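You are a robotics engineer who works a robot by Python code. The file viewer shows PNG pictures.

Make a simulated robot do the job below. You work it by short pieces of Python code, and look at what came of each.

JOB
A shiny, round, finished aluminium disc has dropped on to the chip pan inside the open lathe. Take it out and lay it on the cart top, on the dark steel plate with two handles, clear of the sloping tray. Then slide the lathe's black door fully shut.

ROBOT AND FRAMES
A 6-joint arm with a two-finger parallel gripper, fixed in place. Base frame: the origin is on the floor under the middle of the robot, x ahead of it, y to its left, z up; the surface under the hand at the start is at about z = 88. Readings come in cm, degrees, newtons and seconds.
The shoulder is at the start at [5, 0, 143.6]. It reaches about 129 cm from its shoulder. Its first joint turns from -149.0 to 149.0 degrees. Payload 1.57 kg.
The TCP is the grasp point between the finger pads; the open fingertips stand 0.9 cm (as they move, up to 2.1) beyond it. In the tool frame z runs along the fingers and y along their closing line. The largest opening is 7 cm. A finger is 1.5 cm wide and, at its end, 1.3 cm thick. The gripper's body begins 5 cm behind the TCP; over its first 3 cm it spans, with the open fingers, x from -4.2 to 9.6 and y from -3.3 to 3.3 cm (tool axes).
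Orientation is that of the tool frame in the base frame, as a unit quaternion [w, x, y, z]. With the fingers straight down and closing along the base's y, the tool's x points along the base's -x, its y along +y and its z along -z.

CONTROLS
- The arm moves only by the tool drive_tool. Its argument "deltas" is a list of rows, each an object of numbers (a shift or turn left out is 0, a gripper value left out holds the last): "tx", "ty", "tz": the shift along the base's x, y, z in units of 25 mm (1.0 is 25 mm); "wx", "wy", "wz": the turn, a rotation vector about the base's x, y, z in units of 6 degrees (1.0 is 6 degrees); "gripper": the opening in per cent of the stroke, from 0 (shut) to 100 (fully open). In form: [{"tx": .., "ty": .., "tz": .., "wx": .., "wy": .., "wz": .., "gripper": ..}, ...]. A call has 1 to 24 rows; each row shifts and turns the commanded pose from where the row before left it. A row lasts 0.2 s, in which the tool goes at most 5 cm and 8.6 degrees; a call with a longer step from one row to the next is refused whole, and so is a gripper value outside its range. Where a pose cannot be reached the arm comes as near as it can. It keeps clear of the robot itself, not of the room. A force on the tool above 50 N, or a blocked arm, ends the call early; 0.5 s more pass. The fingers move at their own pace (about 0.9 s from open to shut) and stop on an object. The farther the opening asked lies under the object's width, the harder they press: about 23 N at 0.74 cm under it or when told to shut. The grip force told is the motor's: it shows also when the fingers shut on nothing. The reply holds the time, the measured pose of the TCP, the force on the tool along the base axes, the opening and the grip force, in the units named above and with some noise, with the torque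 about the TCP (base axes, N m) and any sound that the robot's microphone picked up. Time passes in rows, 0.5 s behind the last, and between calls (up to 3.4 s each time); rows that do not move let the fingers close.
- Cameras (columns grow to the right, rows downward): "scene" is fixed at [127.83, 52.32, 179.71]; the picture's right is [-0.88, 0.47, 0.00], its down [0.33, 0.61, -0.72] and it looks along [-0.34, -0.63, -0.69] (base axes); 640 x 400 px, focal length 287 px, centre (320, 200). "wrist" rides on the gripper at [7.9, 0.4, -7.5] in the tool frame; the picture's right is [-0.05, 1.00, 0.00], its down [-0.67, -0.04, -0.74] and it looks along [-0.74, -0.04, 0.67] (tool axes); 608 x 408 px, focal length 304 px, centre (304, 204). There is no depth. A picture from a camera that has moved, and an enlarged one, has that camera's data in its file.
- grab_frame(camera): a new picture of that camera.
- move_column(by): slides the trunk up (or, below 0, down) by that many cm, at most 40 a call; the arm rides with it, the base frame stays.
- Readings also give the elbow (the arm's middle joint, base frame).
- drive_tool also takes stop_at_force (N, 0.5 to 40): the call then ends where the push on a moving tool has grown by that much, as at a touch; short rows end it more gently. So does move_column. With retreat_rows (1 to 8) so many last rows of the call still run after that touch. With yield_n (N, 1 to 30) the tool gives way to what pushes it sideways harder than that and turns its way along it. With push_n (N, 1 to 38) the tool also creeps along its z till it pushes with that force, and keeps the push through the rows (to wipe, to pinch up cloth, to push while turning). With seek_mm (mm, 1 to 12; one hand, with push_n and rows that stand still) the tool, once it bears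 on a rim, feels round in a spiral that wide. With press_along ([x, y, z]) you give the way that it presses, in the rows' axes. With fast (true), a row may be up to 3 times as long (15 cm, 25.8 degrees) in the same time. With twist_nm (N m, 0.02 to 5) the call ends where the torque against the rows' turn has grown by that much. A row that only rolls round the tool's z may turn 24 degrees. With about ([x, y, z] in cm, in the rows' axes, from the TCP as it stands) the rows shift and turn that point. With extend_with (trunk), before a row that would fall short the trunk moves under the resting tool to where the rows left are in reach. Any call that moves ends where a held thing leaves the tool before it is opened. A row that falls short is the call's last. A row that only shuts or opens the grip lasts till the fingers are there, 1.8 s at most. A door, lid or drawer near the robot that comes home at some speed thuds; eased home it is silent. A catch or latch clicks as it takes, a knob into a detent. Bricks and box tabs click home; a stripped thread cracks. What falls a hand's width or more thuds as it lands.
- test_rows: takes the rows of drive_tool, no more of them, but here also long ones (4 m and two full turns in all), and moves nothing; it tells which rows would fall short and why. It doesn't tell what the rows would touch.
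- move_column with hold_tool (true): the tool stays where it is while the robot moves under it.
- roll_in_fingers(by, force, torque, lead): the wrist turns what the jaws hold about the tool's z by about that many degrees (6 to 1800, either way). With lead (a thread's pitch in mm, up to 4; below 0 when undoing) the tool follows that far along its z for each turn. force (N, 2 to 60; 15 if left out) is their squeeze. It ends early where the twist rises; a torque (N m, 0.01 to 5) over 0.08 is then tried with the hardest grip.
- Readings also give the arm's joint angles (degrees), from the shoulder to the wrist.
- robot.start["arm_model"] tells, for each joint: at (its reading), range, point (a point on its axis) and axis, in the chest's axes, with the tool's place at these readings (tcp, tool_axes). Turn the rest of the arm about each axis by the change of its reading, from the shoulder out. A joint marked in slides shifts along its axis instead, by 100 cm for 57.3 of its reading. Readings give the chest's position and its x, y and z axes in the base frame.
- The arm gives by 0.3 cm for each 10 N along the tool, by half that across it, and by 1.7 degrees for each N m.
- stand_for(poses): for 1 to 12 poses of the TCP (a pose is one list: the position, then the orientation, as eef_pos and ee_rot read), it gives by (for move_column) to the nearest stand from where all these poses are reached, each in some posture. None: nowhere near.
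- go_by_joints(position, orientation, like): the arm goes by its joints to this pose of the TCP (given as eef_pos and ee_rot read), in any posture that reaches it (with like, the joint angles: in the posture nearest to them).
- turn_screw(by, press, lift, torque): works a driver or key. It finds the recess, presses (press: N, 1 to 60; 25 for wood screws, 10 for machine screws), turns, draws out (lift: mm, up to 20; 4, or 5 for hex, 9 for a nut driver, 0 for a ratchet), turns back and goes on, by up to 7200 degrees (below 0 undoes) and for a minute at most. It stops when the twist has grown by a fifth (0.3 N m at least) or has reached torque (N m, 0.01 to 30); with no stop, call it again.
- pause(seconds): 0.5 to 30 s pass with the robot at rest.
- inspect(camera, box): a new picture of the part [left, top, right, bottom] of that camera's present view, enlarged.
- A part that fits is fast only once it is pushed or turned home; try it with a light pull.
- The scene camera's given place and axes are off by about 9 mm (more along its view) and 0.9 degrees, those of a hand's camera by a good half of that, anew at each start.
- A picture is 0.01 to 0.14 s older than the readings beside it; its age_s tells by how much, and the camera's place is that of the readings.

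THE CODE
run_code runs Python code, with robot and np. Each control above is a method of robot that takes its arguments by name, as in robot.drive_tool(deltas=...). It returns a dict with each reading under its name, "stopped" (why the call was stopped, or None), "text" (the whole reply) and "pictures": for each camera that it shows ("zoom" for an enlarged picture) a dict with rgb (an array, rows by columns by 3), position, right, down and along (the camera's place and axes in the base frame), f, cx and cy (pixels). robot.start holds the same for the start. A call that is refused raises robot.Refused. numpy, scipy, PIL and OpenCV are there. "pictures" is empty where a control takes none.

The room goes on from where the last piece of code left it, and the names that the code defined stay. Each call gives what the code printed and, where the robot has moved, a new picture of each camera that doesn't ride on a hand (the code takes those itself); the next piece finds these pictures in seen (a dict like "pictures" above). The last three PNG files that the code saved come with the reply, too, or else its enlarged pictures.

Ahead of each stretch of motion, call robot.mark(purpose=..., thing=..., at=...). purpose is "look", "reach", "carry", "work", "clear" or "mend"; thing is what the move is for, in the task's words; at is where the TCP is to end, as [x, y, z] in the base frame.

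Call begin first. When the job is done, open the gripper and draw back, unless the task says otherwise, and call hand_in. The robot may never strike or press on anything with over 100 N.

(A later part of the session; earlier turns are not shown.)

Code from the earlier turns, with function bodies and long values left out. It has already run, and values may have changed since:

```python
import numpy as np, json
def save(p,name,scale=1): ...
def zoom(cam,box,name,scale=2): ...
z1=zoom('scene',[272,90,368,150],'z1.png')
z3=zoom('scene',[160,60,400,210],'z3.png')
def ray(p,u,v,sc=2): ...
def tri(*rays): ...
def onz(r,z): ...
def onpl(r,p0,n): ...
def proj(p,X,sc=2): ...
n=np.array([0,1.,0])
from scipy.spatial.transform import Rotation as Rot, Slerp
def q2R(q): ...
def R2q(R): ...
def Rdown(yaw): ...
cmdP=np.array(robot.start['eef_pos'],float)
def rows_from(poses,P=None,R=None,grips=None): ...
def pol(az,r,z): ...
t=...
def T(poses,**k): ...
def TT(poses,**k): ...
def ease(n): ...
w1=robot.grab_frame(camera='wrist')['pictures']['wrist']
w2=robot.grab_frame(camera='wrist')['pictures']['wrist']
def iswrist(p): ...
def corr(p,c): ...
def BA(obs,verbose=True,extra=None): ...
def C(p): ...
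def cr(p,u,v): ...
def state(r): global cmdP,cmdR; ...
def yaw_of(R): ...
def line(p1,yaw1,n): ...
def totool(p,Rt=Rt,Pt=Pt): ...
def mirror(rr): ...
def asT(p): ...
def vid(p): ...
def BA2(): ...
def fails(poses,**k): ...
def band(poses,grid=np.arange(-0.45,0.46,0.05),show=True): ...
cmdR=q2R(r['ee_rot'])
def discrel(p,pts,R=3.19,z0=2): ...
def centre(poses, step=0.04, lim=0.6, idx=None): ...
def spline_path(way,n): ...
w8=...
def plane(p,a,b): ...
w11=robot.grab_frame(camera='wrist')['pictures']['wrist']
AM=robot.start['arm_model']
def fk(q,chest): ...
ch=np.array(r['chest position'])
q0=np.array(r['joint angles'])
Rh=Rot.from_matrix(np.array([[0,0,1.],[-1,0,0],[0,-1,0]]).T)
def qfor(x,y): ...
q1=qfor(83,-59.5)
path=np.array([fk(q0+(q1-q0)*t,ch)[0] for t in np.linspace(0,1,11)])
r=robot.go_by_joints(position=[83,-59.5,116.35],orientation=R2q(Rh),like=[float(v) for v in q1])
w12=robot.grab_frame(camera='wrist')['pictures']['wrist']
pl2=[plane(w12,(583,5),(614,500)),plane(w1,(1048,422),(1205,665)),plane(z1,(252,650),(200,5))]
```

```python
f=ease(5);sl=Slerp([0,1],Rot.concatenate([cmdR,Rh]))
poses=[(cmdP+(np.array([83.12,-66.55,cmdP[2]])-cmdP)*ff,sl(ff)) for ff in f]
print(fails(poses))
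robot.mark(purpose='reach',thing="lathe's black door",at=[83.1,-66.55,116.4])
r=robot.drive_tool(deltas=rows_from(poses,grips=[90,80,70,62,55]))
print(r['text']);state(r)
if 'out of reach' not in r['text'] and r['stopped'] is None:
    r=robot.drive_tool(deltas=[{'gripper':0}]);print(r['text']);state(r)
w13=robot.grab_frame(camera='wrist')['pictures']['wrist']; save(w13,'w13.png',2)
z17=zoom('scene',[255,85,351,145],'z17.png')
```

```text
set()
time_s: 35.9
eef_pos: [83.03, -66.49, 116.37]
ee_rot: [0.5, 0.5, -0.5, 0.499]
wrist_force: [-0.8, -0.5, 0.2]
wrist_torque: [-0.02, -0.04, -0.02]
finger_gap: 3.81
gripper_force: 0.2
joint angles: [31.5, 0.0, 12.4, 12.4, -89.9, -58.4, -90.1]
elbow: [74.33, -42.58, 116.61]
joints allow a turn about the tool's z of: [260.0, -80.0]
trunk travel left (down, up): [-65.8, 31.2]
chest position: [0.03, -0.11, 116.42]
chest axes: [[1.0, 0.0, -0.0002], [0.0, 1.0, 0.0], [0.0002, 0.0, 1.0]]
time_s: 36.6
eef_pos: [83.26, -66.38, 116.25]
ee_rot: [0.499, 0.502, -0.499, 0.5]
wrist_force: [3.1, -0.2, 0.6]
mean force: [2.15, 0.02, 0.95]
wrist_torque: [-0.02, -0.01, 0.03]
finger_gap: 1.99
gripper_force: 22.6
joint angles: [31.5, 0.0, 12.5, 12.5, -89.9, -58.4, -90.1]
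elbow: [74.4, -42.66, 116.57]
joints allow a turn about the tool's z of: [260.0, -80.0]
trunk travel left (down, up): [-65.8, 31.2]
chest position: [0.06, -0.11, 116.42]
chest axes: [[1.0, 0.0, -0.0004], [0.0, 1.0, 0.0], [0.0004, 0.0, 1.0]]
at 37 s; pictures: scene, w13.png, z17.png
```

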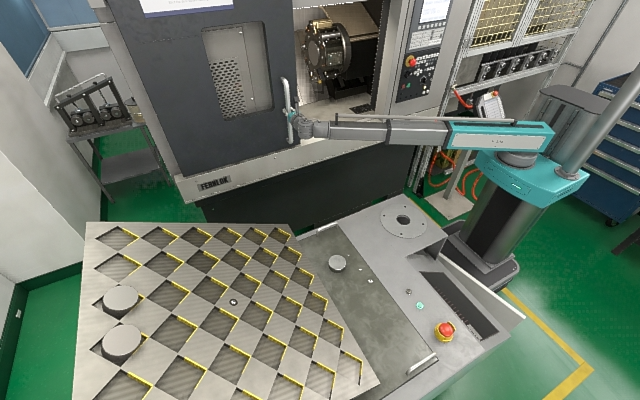

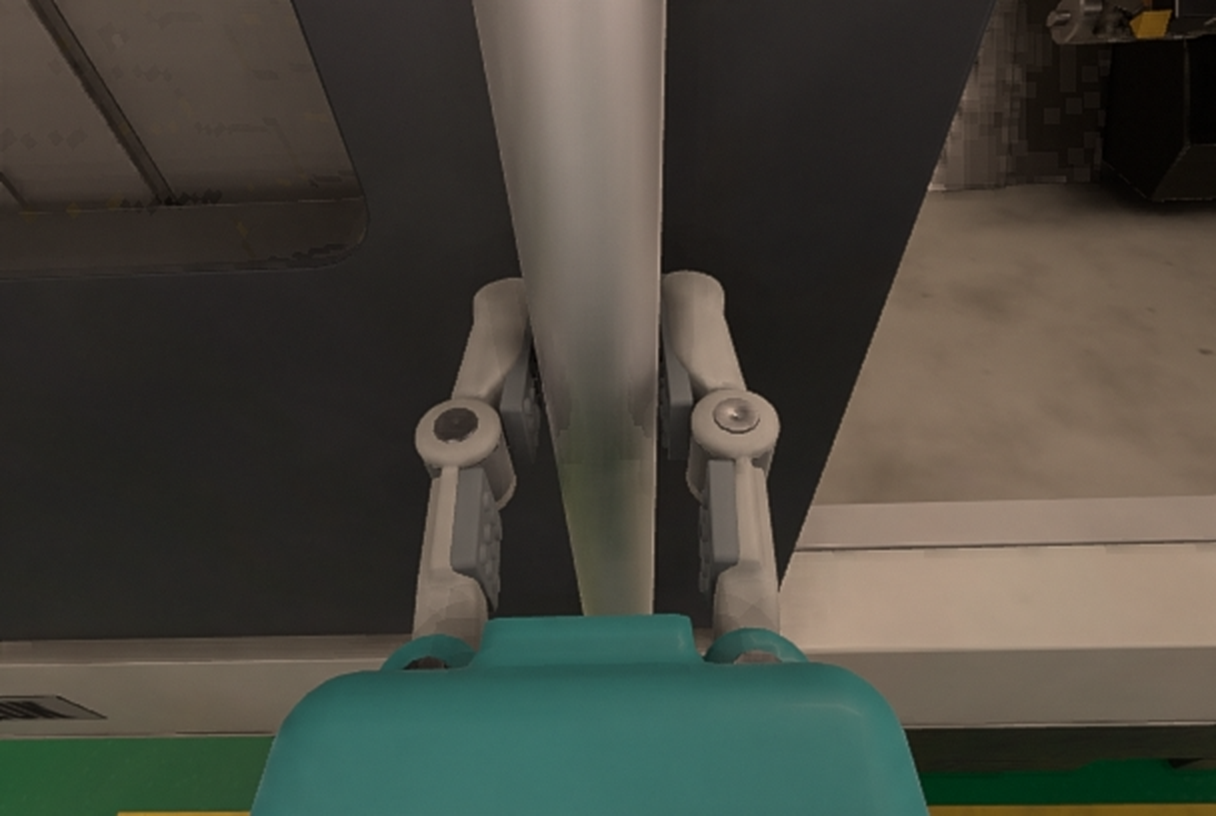

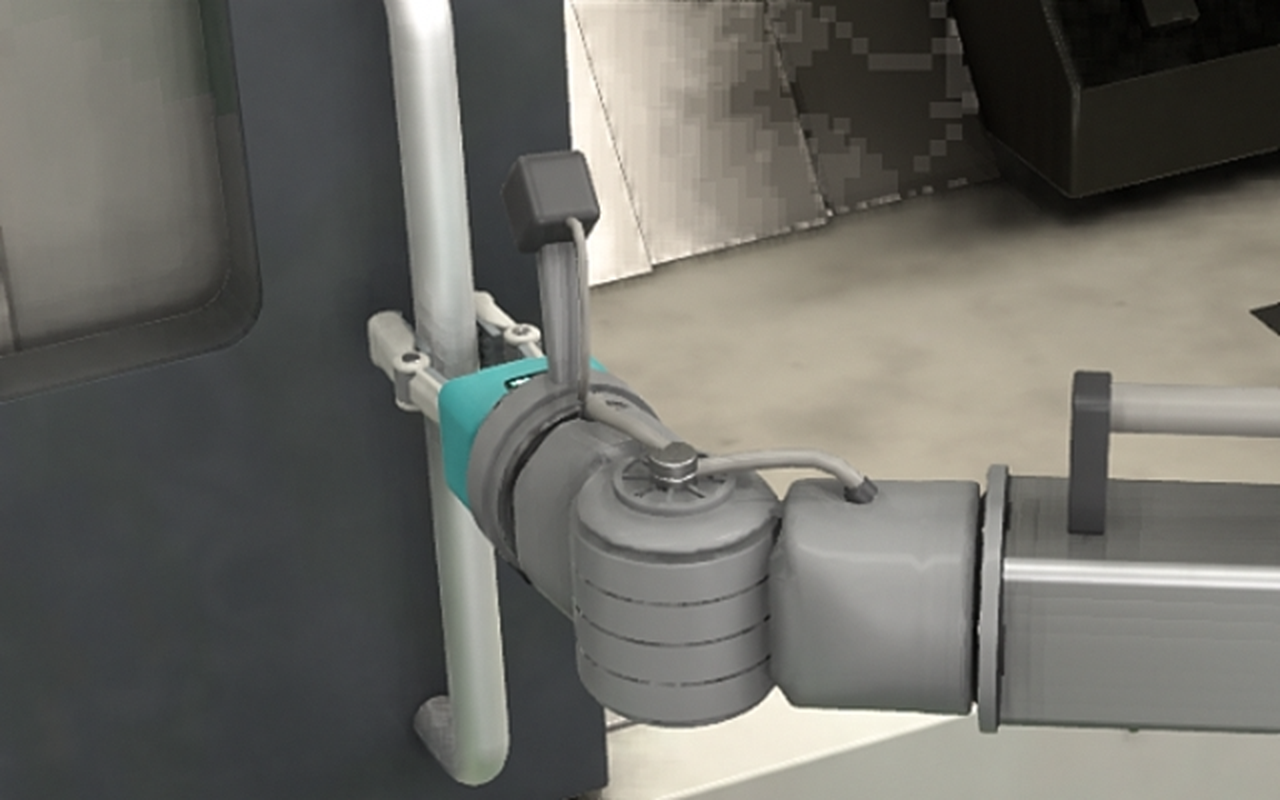

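```python
nn=24;v=np.minimum(1,np.minimum(np.arange(1,nn+1),np.arange(nn,0,-1))/6.0);v=v/v.sum()*50.5
rows=[dict(tx=-float(a)/2.5) for a in v]
t=robot.test_rows(deltas=rows+[dict(tx=-1),dict(tx=-1),dict(tx=-1)])['text'];print(t)
if t.startswith('every'):
    robot.mark(purpose='work',thing="lathe's black door",at=[29,-66.5,116.4])
    r=robot.drive_tool(deltas=rows);print(r['text']);state(r)
    w14=robot.grab_frame(camera='wrist')['pictures']['wrist']; save(w14,'w14.png',2)
    z18=zoom('scene',[310,50,438,130],'z18.png')
```

```text
Traceback (most recent call last):
  File "code40", line 3, in <module>
    t=robot.test_rows(deltas=rows+[dict(tx=-1),dict(tx=-1),dict(tx=-1)])['text'];print(t)
      ~~~~~~~~~~~~~~~^^^^^^^^^^^^^^^^^^^^^^^^^^^^^^^^^^^^^^^^^^^^^^^^^^^
Refused: the rows must be a list of 1 to 24 entries
at 37 s; pictures: none, as the robot has not moved
```

```python
t=robot.test_rows(deltas=rows)['text'];print(t, robot.test_rows(deltas=[dict(tx=-1.9)]*12)['text'])
if t.startswith('every'):
    robot.mark(purpose='work',thing="lathe's black door",at=[29,-66.5,116.4])
    r=robot.drive_tool(deltas=rows);print(r['text']);state(r)
    w14=robot.grab_frame(camera='wrist')['pictures']['wrist']; save(w14,'w14.png',2)
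    z18=zoom('scene',[310,50,438,130],'z18.png')
```

```text
every row is in reach every row is in reach
time_s: 41.9
eef_pos: [33.2, -66.41, 116.24]
ee_rot: [0.497, 0.503, -0.497, 0.503]
wrist_force: [13.6, 2.7, -1.4]
wrist_torque: [0.08, -0.01, 0.19]
finger_gap: 1.99
gripper_force: 23.1
joint angles: [59.9, 0.0, 2.1, 2.1, -89.9, -29.5, -90.1]
elbow: [27.58, -39.26, 116.32]
joints allow a turn about the tool's z of: [260.0, -80.0]
trunk travel left (down, up): [-65.8, 31.2]
chest position: [0.17, -0.06, 116.28]
chest axes: [[1.0, 0.0, -0.0015], [0.0, 1.0, 0.0001], [0.0015, -0.0001, 1.0]]
at 42 s; pictures: scene, w14.png, z18.png
```

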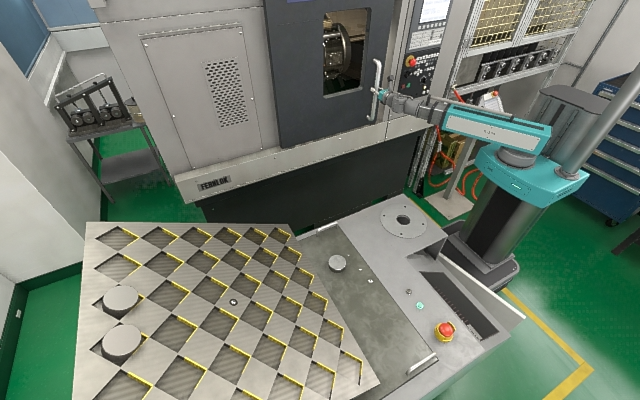

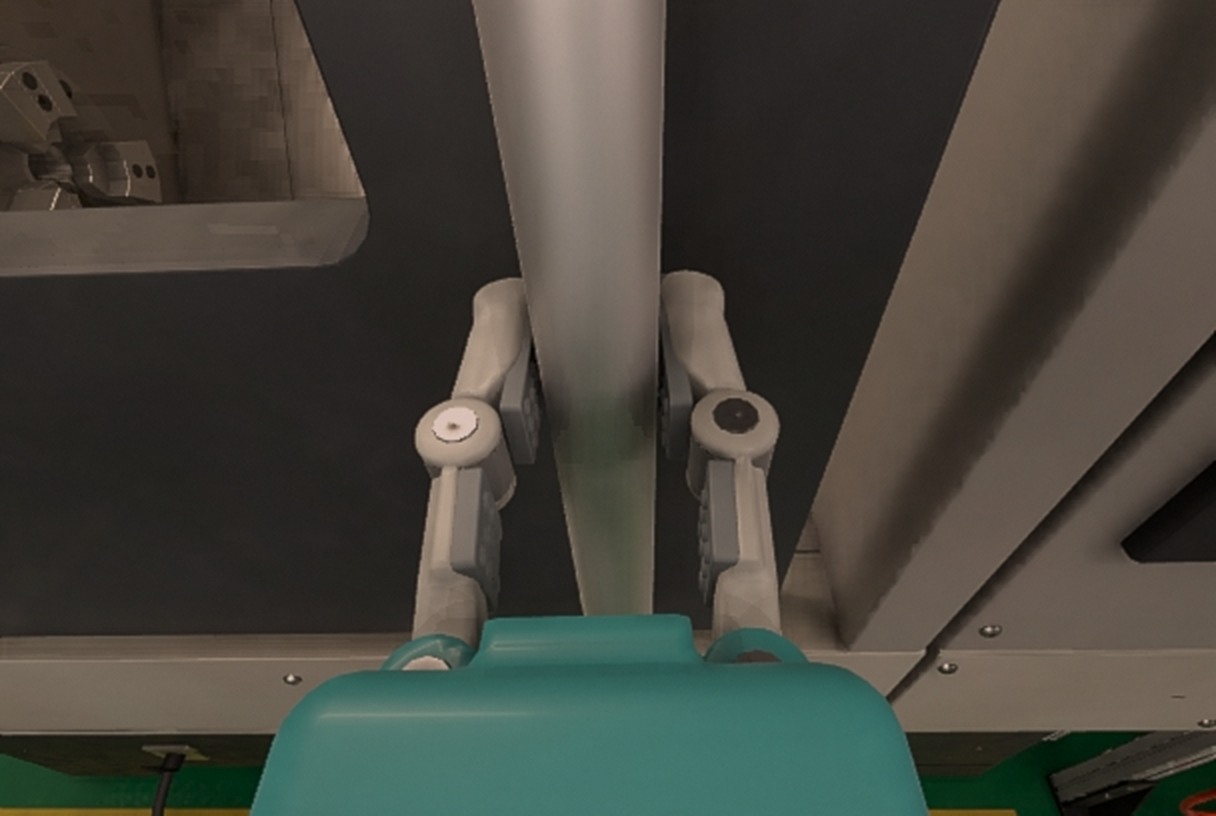

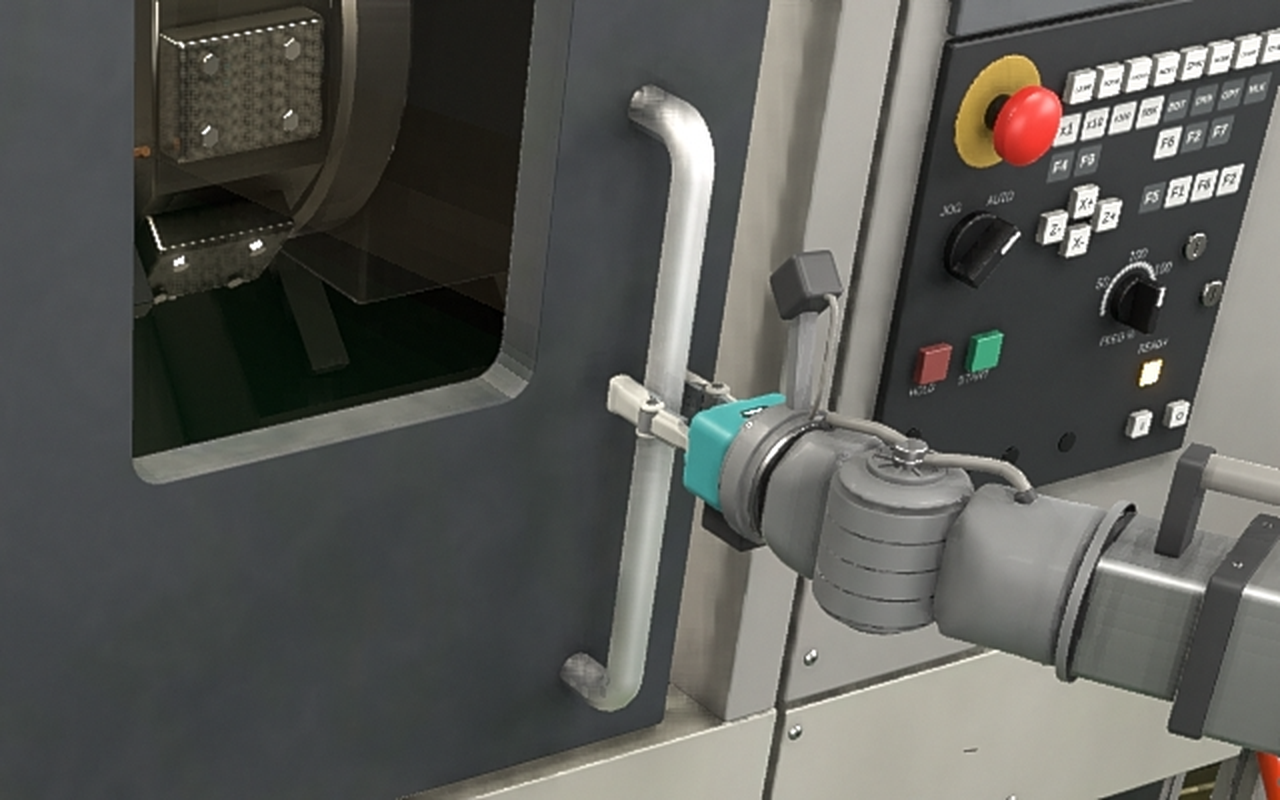

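```python
print('pillar foot',onz(cr(w14,842,647),92.2),onz(cr(w14,820,551),92.2),'door edge',onpl(cr(w14,812,510),[0,-71,0],n),onpl(cr(w14,998,3),[0,-71,0],n))
robot.mark(purpose='work',thing="lathe's black door",at=[29,-66.5,116.3])
r=robot.drive_tool(deltas=[dict(tx=-0.18)]*6+[dict(tx=-0.12)]*10,stop_at_force=14);print(r['text']);state(r)
w15=robot.grab_frame(camera='wrist')['pictures']['wrist']; save(w15,'w15.png',2)
z19=zoom('scene',[310,50,438,130],'z19.png')
y15=zoom('wrist',[360,200,510,350],'y15.png')
```

```text
pillar foot [ 22.   -70.51  92.2 ] [ 21.91 -75.93  92.2 ] door edge [ 25.89 -71.   104.43] [ 25.99 -71.   120.51]
time_s: 44.8
eef_pos: [29.68, -66.41, 116.24]
ee_rot: [0.497, 0.503, -0.497, 0.503]
wrist_force: [6.4, 3.1, -4.2]
wrist_torque: [0.11, 0.06, 0.2]
finger_gap: 1.99
gripper_force: 22.7
joint angles: [62.9, 0.0, 1.6, 1.6, -89.9, -26.5, -90.1]
elbow: [24.93, -38.96, 116.34]
joints allow a turn about the tool's z of: [260.0, -80.0]
trunk travel left (down, up): [-65.9, 31.1]
chest position: [0.08, -0.08, 116.3]
chest axes: [[1.0, 0.0, -0.0009], [0.0, 1.0, 0.0004], [0.0009, -0.0004, 1.0]]
heard: thud
stopped in row 12: the force on the tool changed by as much as was asked; the commanded pose now lies on the row's line, as far along as the tool got
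at 45 s; pictures: scene, w15.png, z19.png, y15.png
```

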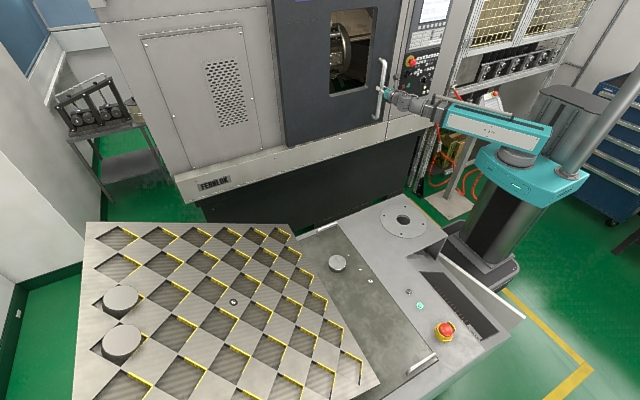

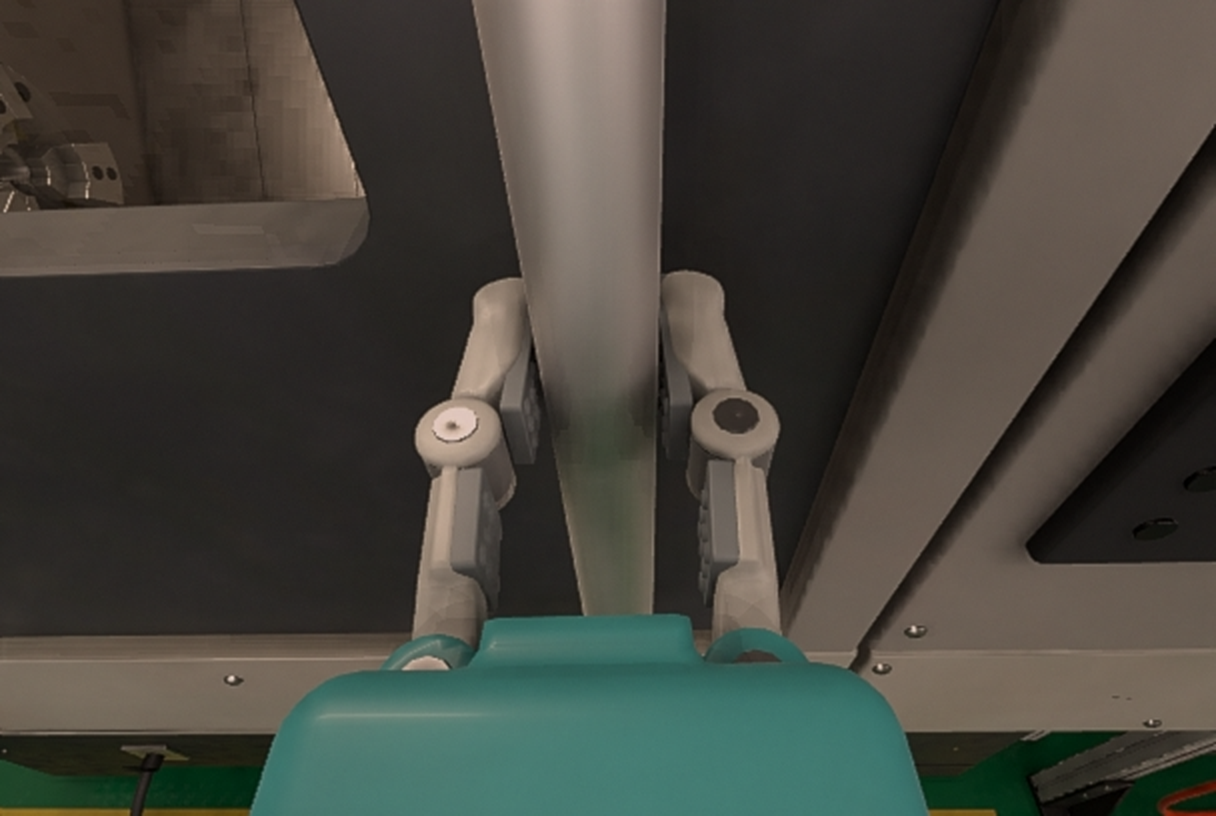

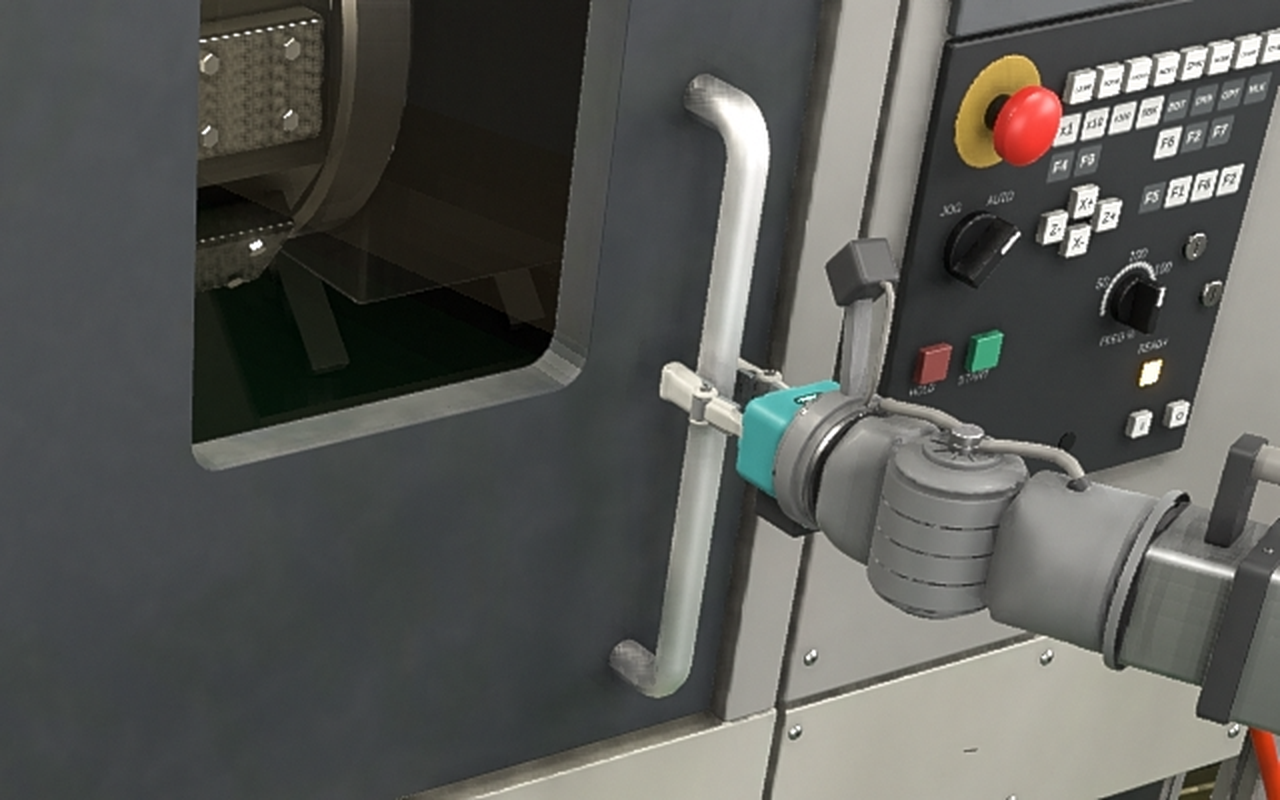

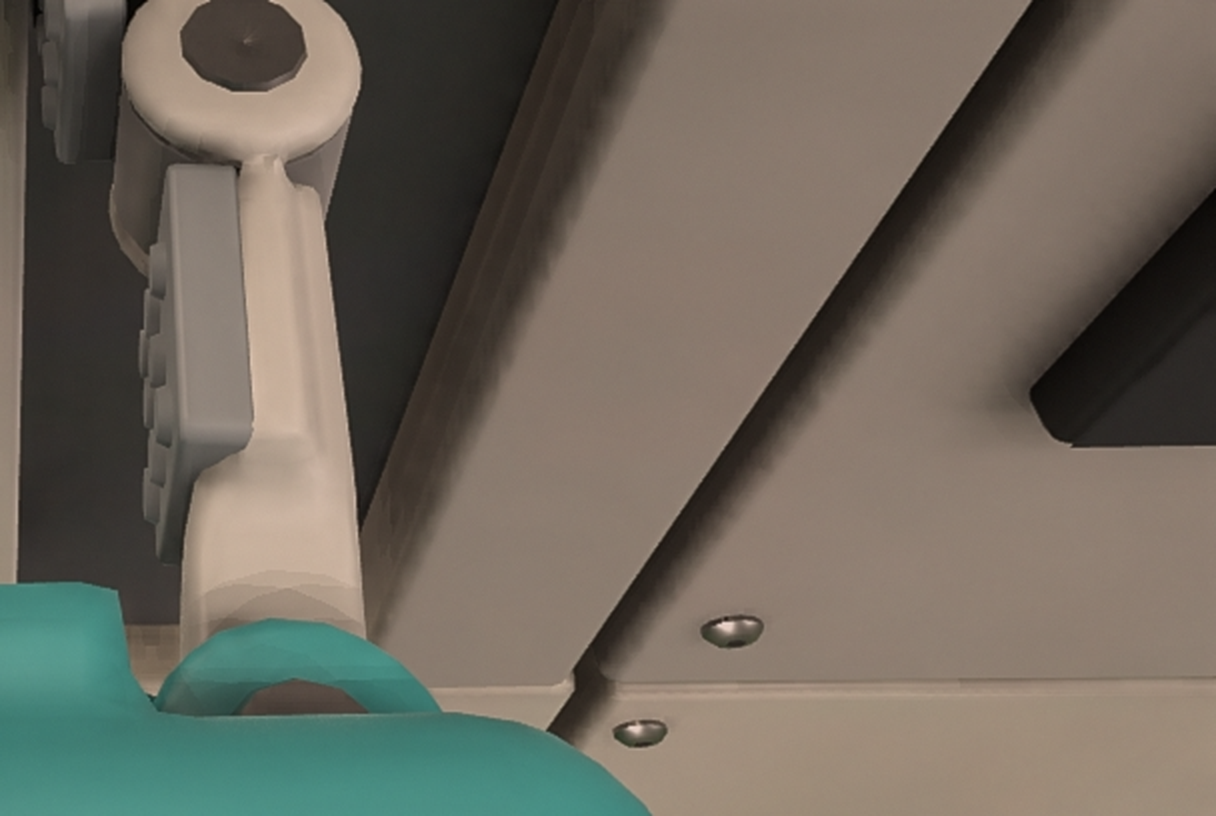

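```python
way=[[cmdP[0],cmdP[1]],[cmdP[0]+0.05,-64],[cmdP[0]+0.5,-61.8],[33,-58],[41,-52]]
W,L=spline_path(way,9);print(W.round(1),np.hypot(W[:,0]-5,W[:,1]+18.6).round(1))
poses=[(np.array([a,b,cmdP[2]]),cmdR) for a,b in W]
F=fails(poses);print(F)
if not F:
    robot.mark(purpose='clear',thing="lathe's black door",at=[41,-52,116.3])
    r=robot.drive_tool(deltas=[{'gripper':65}]+rows_from(poses,grips=[65,65,80,100,100,100,100,100,100]));print(r['text']);state(r)
    w16=robot.grab_frame(camera='wrist')['pictures']['wrist']; save(w16,'w16.png',2)
    z20=zoom('scene',[310,50,438,130],'z20.png')
    z21=zoom('scene',[270,200,470,390],'z21.png')
```

```text
[[ 29.7 -65.5]
 [ 29.8 -63.6]
 [ 30.5 -61. ]
 [ 32.2 -58.8]
 [ 34.2 -56.9]
 [ 36.4 -55.2]
 [ 38.7 -53.5]
 [ 40.2 -52.5]
 [ 41.  -52. ]] [53.  51.4 49.5 48.5 48.2 48.2 48.5 48.9 49.1]
{4, 5}
at 45 s; pictures: scene
```

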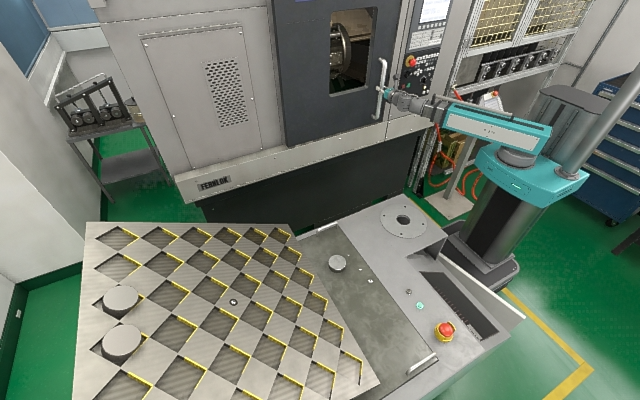

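```python
way=[[cmdP[0],cmdP[1]],[cmdP[0]+0.1,-64.2],[cmdP[0]+1.0,-62.2],[35,-59],[46,-52]]
W,L=spline_path(way,9);print(W.round(1),np.hypot(W[:,0]-5,W[:,1]+18.6).round(1))
poses=[(np.array([a,b,cmdP[2]]),cmdR) for a,b in W]
F=fails(poses);print(F)
if not F:
    robot.mark(purpose='clear',thing="lathe's black door",at=[46,-52,116.3])
    r=robot.drive_tool(deltas=[{'gripper':75}]+rows_from(poses,grips=[85,100,100,100,100,100,100,100,100]));print(r['text']);state(r)
    w16=robot.grab_frame(camera='wrist')['pictures']['wrist']; save(w16,'w16.png',2)
    z20=zoom('scene',[310,50,438,130],'z20.png')
    z21=zoom('scene',[270,200,470,390],'z21.png')
```

```text
[[ 29.7 -65.3]
 [ 30.1 -63.2]
 [ 32.2 -60.7]
 [ 35.  -59. ]
 [ 37.8 -57.4]
 [ 40.6 -55.6]
 [ 43.3 -53.8]
 [ 45.1 -52.6]
 [ 46.  -52. ]] [52.8 51.2 50.1 50.3 50.8 51.3 52.  52.6 52.9]
set()
time_s: 48.1
eef_pos: [45.69, -52.24, 116.3]
ee_rot: [0.501, 0.5, -0.5, 0.498]
wrist_force: [-0.5, -0.1, -0.2]
wrist_torque: [0.0, 0.03, -0.04]
finger_gap: 6.97
gripper_force: 0.1
joint angles: [39.4, 0.0, 1.4, 1.4, -90.0, -50.7, -90.1]
elbow: [37.97, -27.19, 116.3]
joints allow a turn about the tool's z of: [260.0, -80.0]
trunk travel left (down, up): [-65.9, 31.1]
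chest position: [-0.03, -0.11, 116.39]
chest axes: [[1.0, 0.0, 0.0], [0.0, 1.0, 0.0], [0.0, 0.0, 1.0]]
at 48 s; pictures: scene, w16.png, z20.png, z21.png
```

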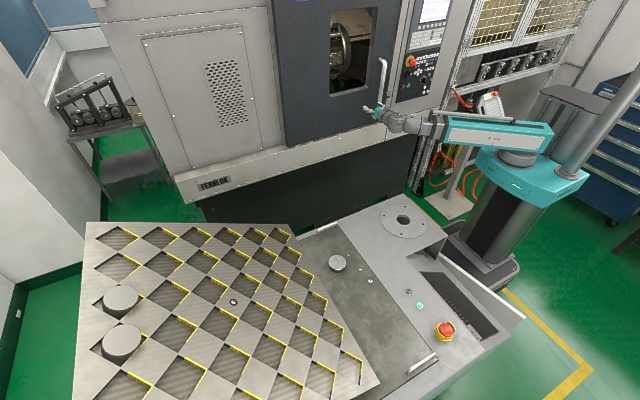

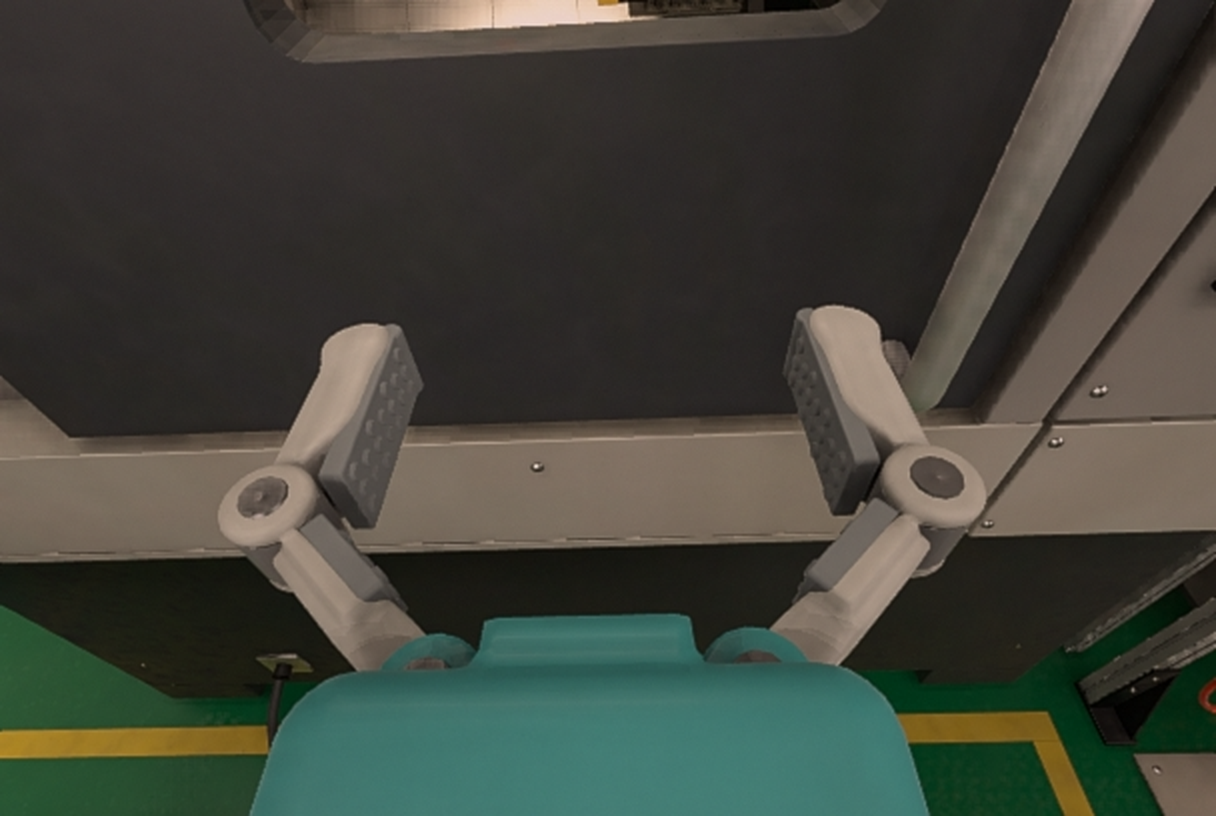

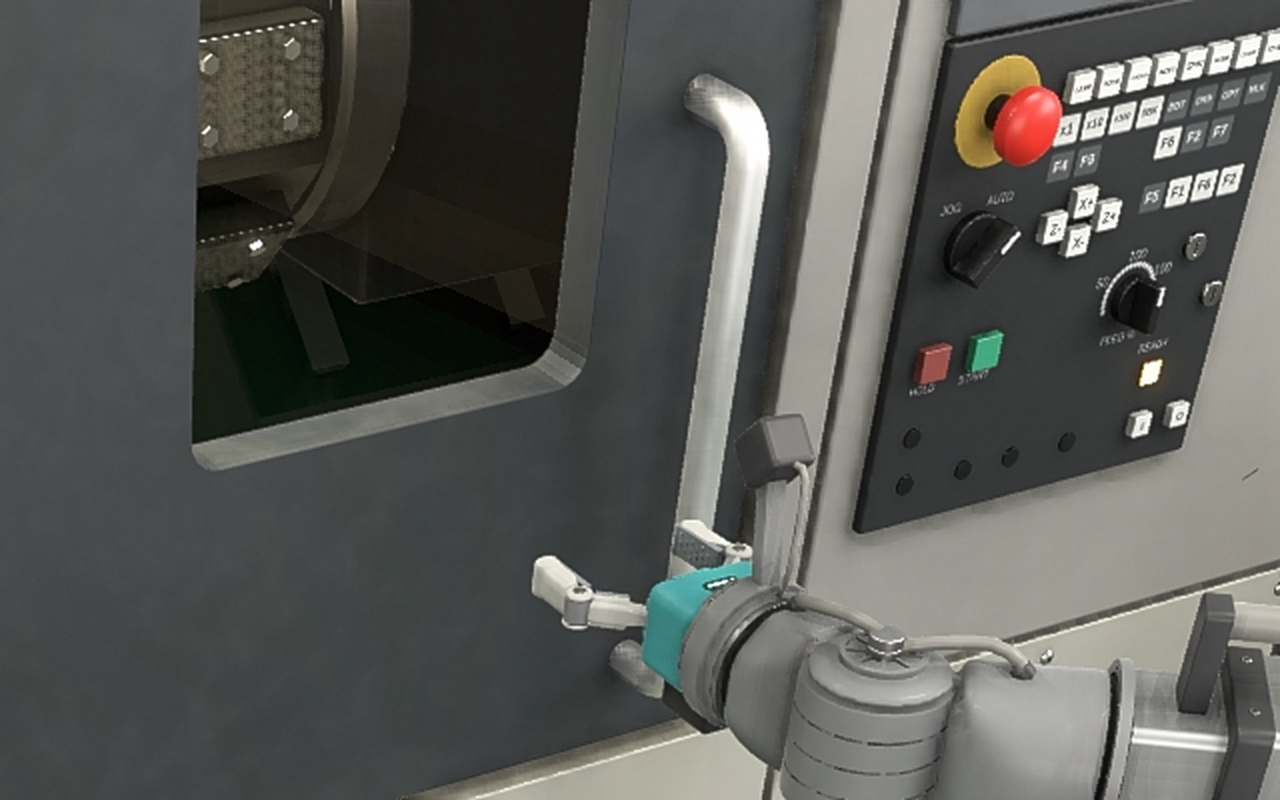

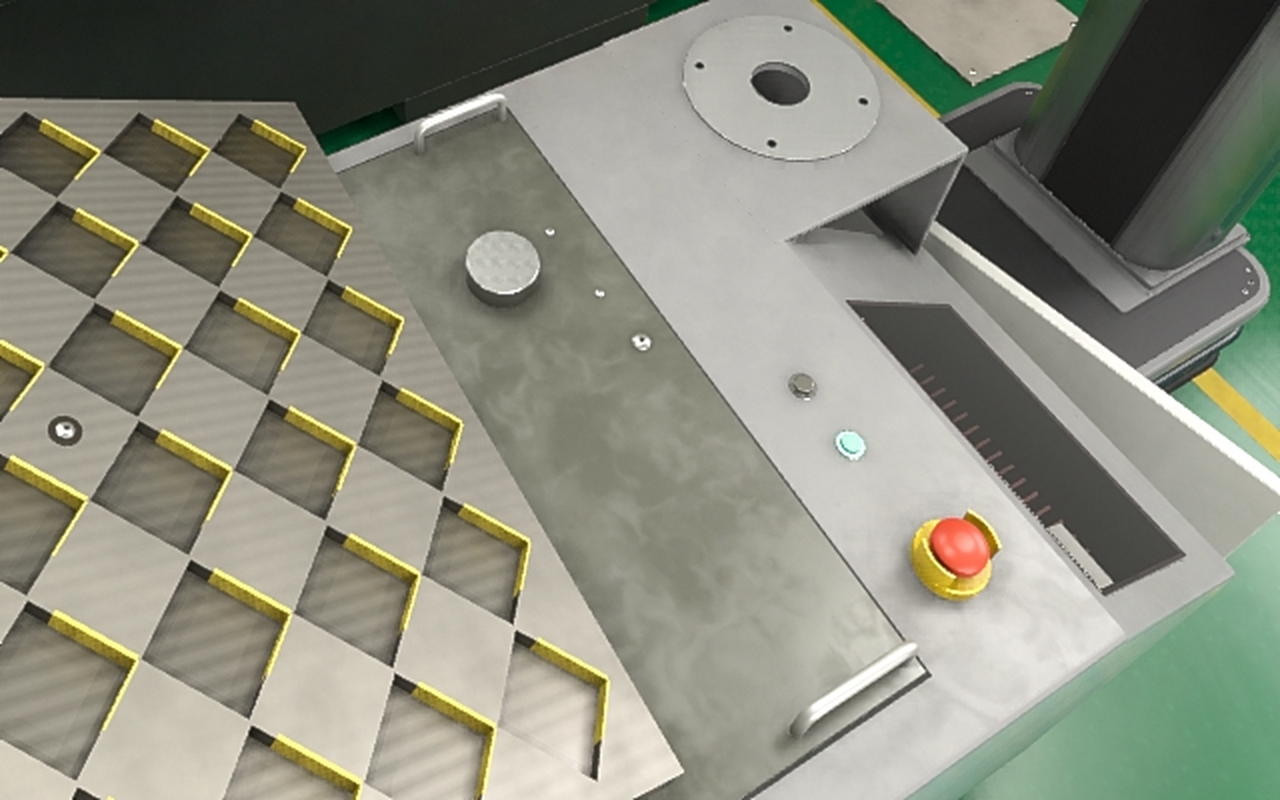

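```python
y16=zoom('wrist',[450,160,550,226],'y16.png')
z22=zoom('scene',[360,0,456,60],'z22.png')
print(onpl(cr(w16,972,407),[0,-71,0],n),onz(cr(w16,985,423),92.2))
```

```text
[ 22.57 -71.    93.15] [ 21.6  -70.38  92.2 ]
at 48 s; pictures: y16.png, z22.png
```

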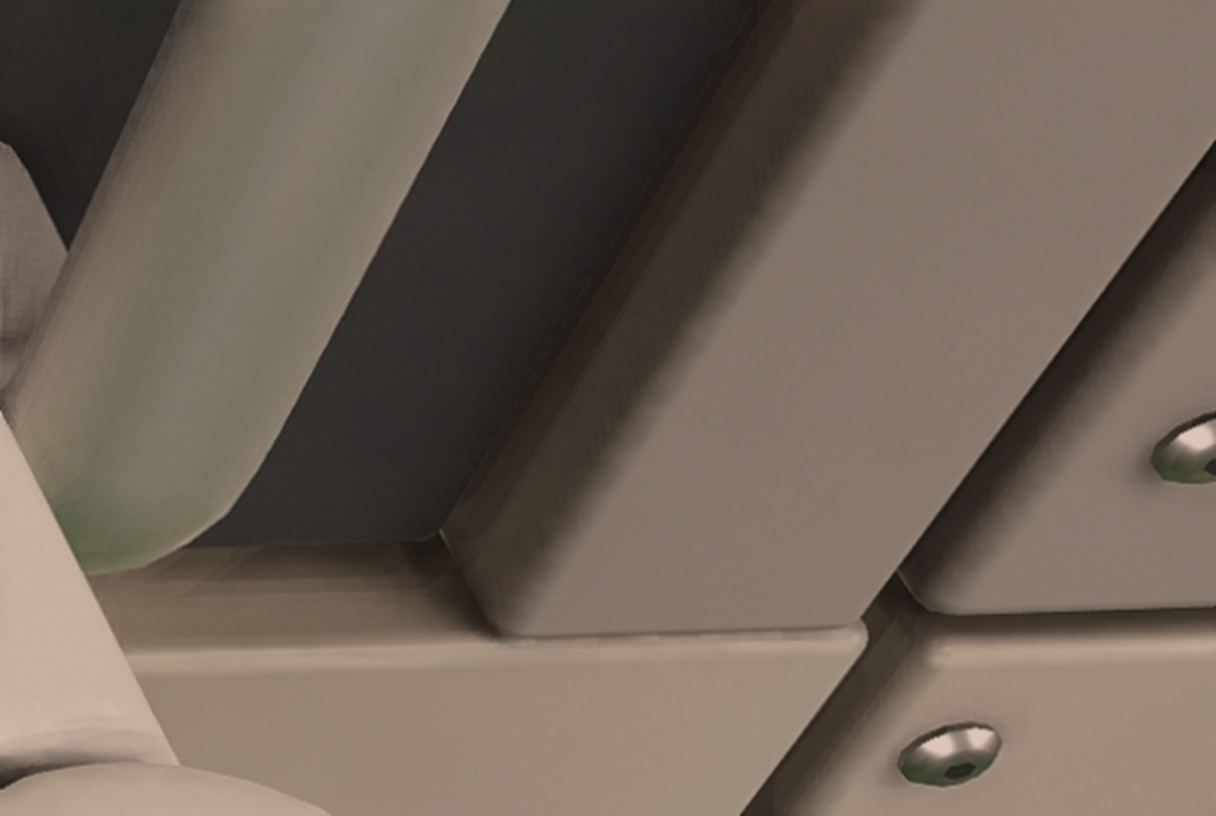

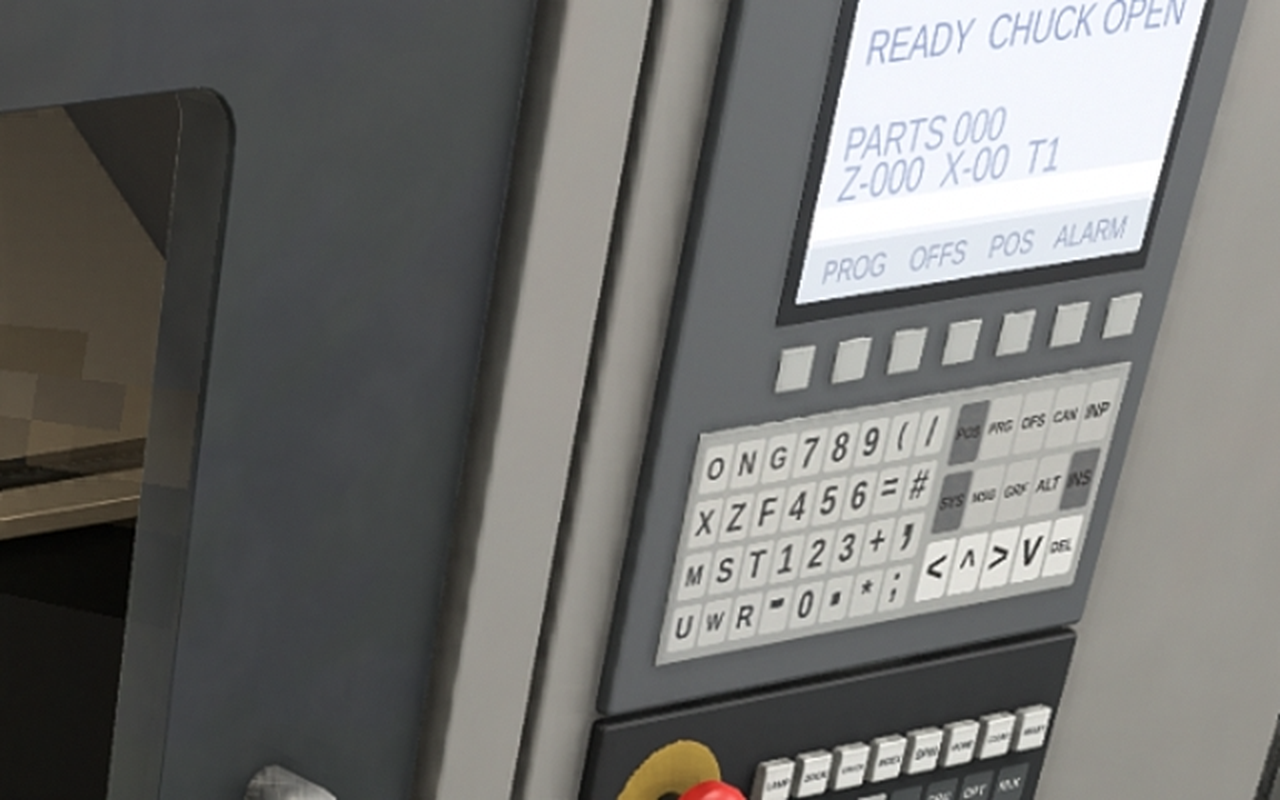

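Request:
hand_in()

```text
Handed in.
```

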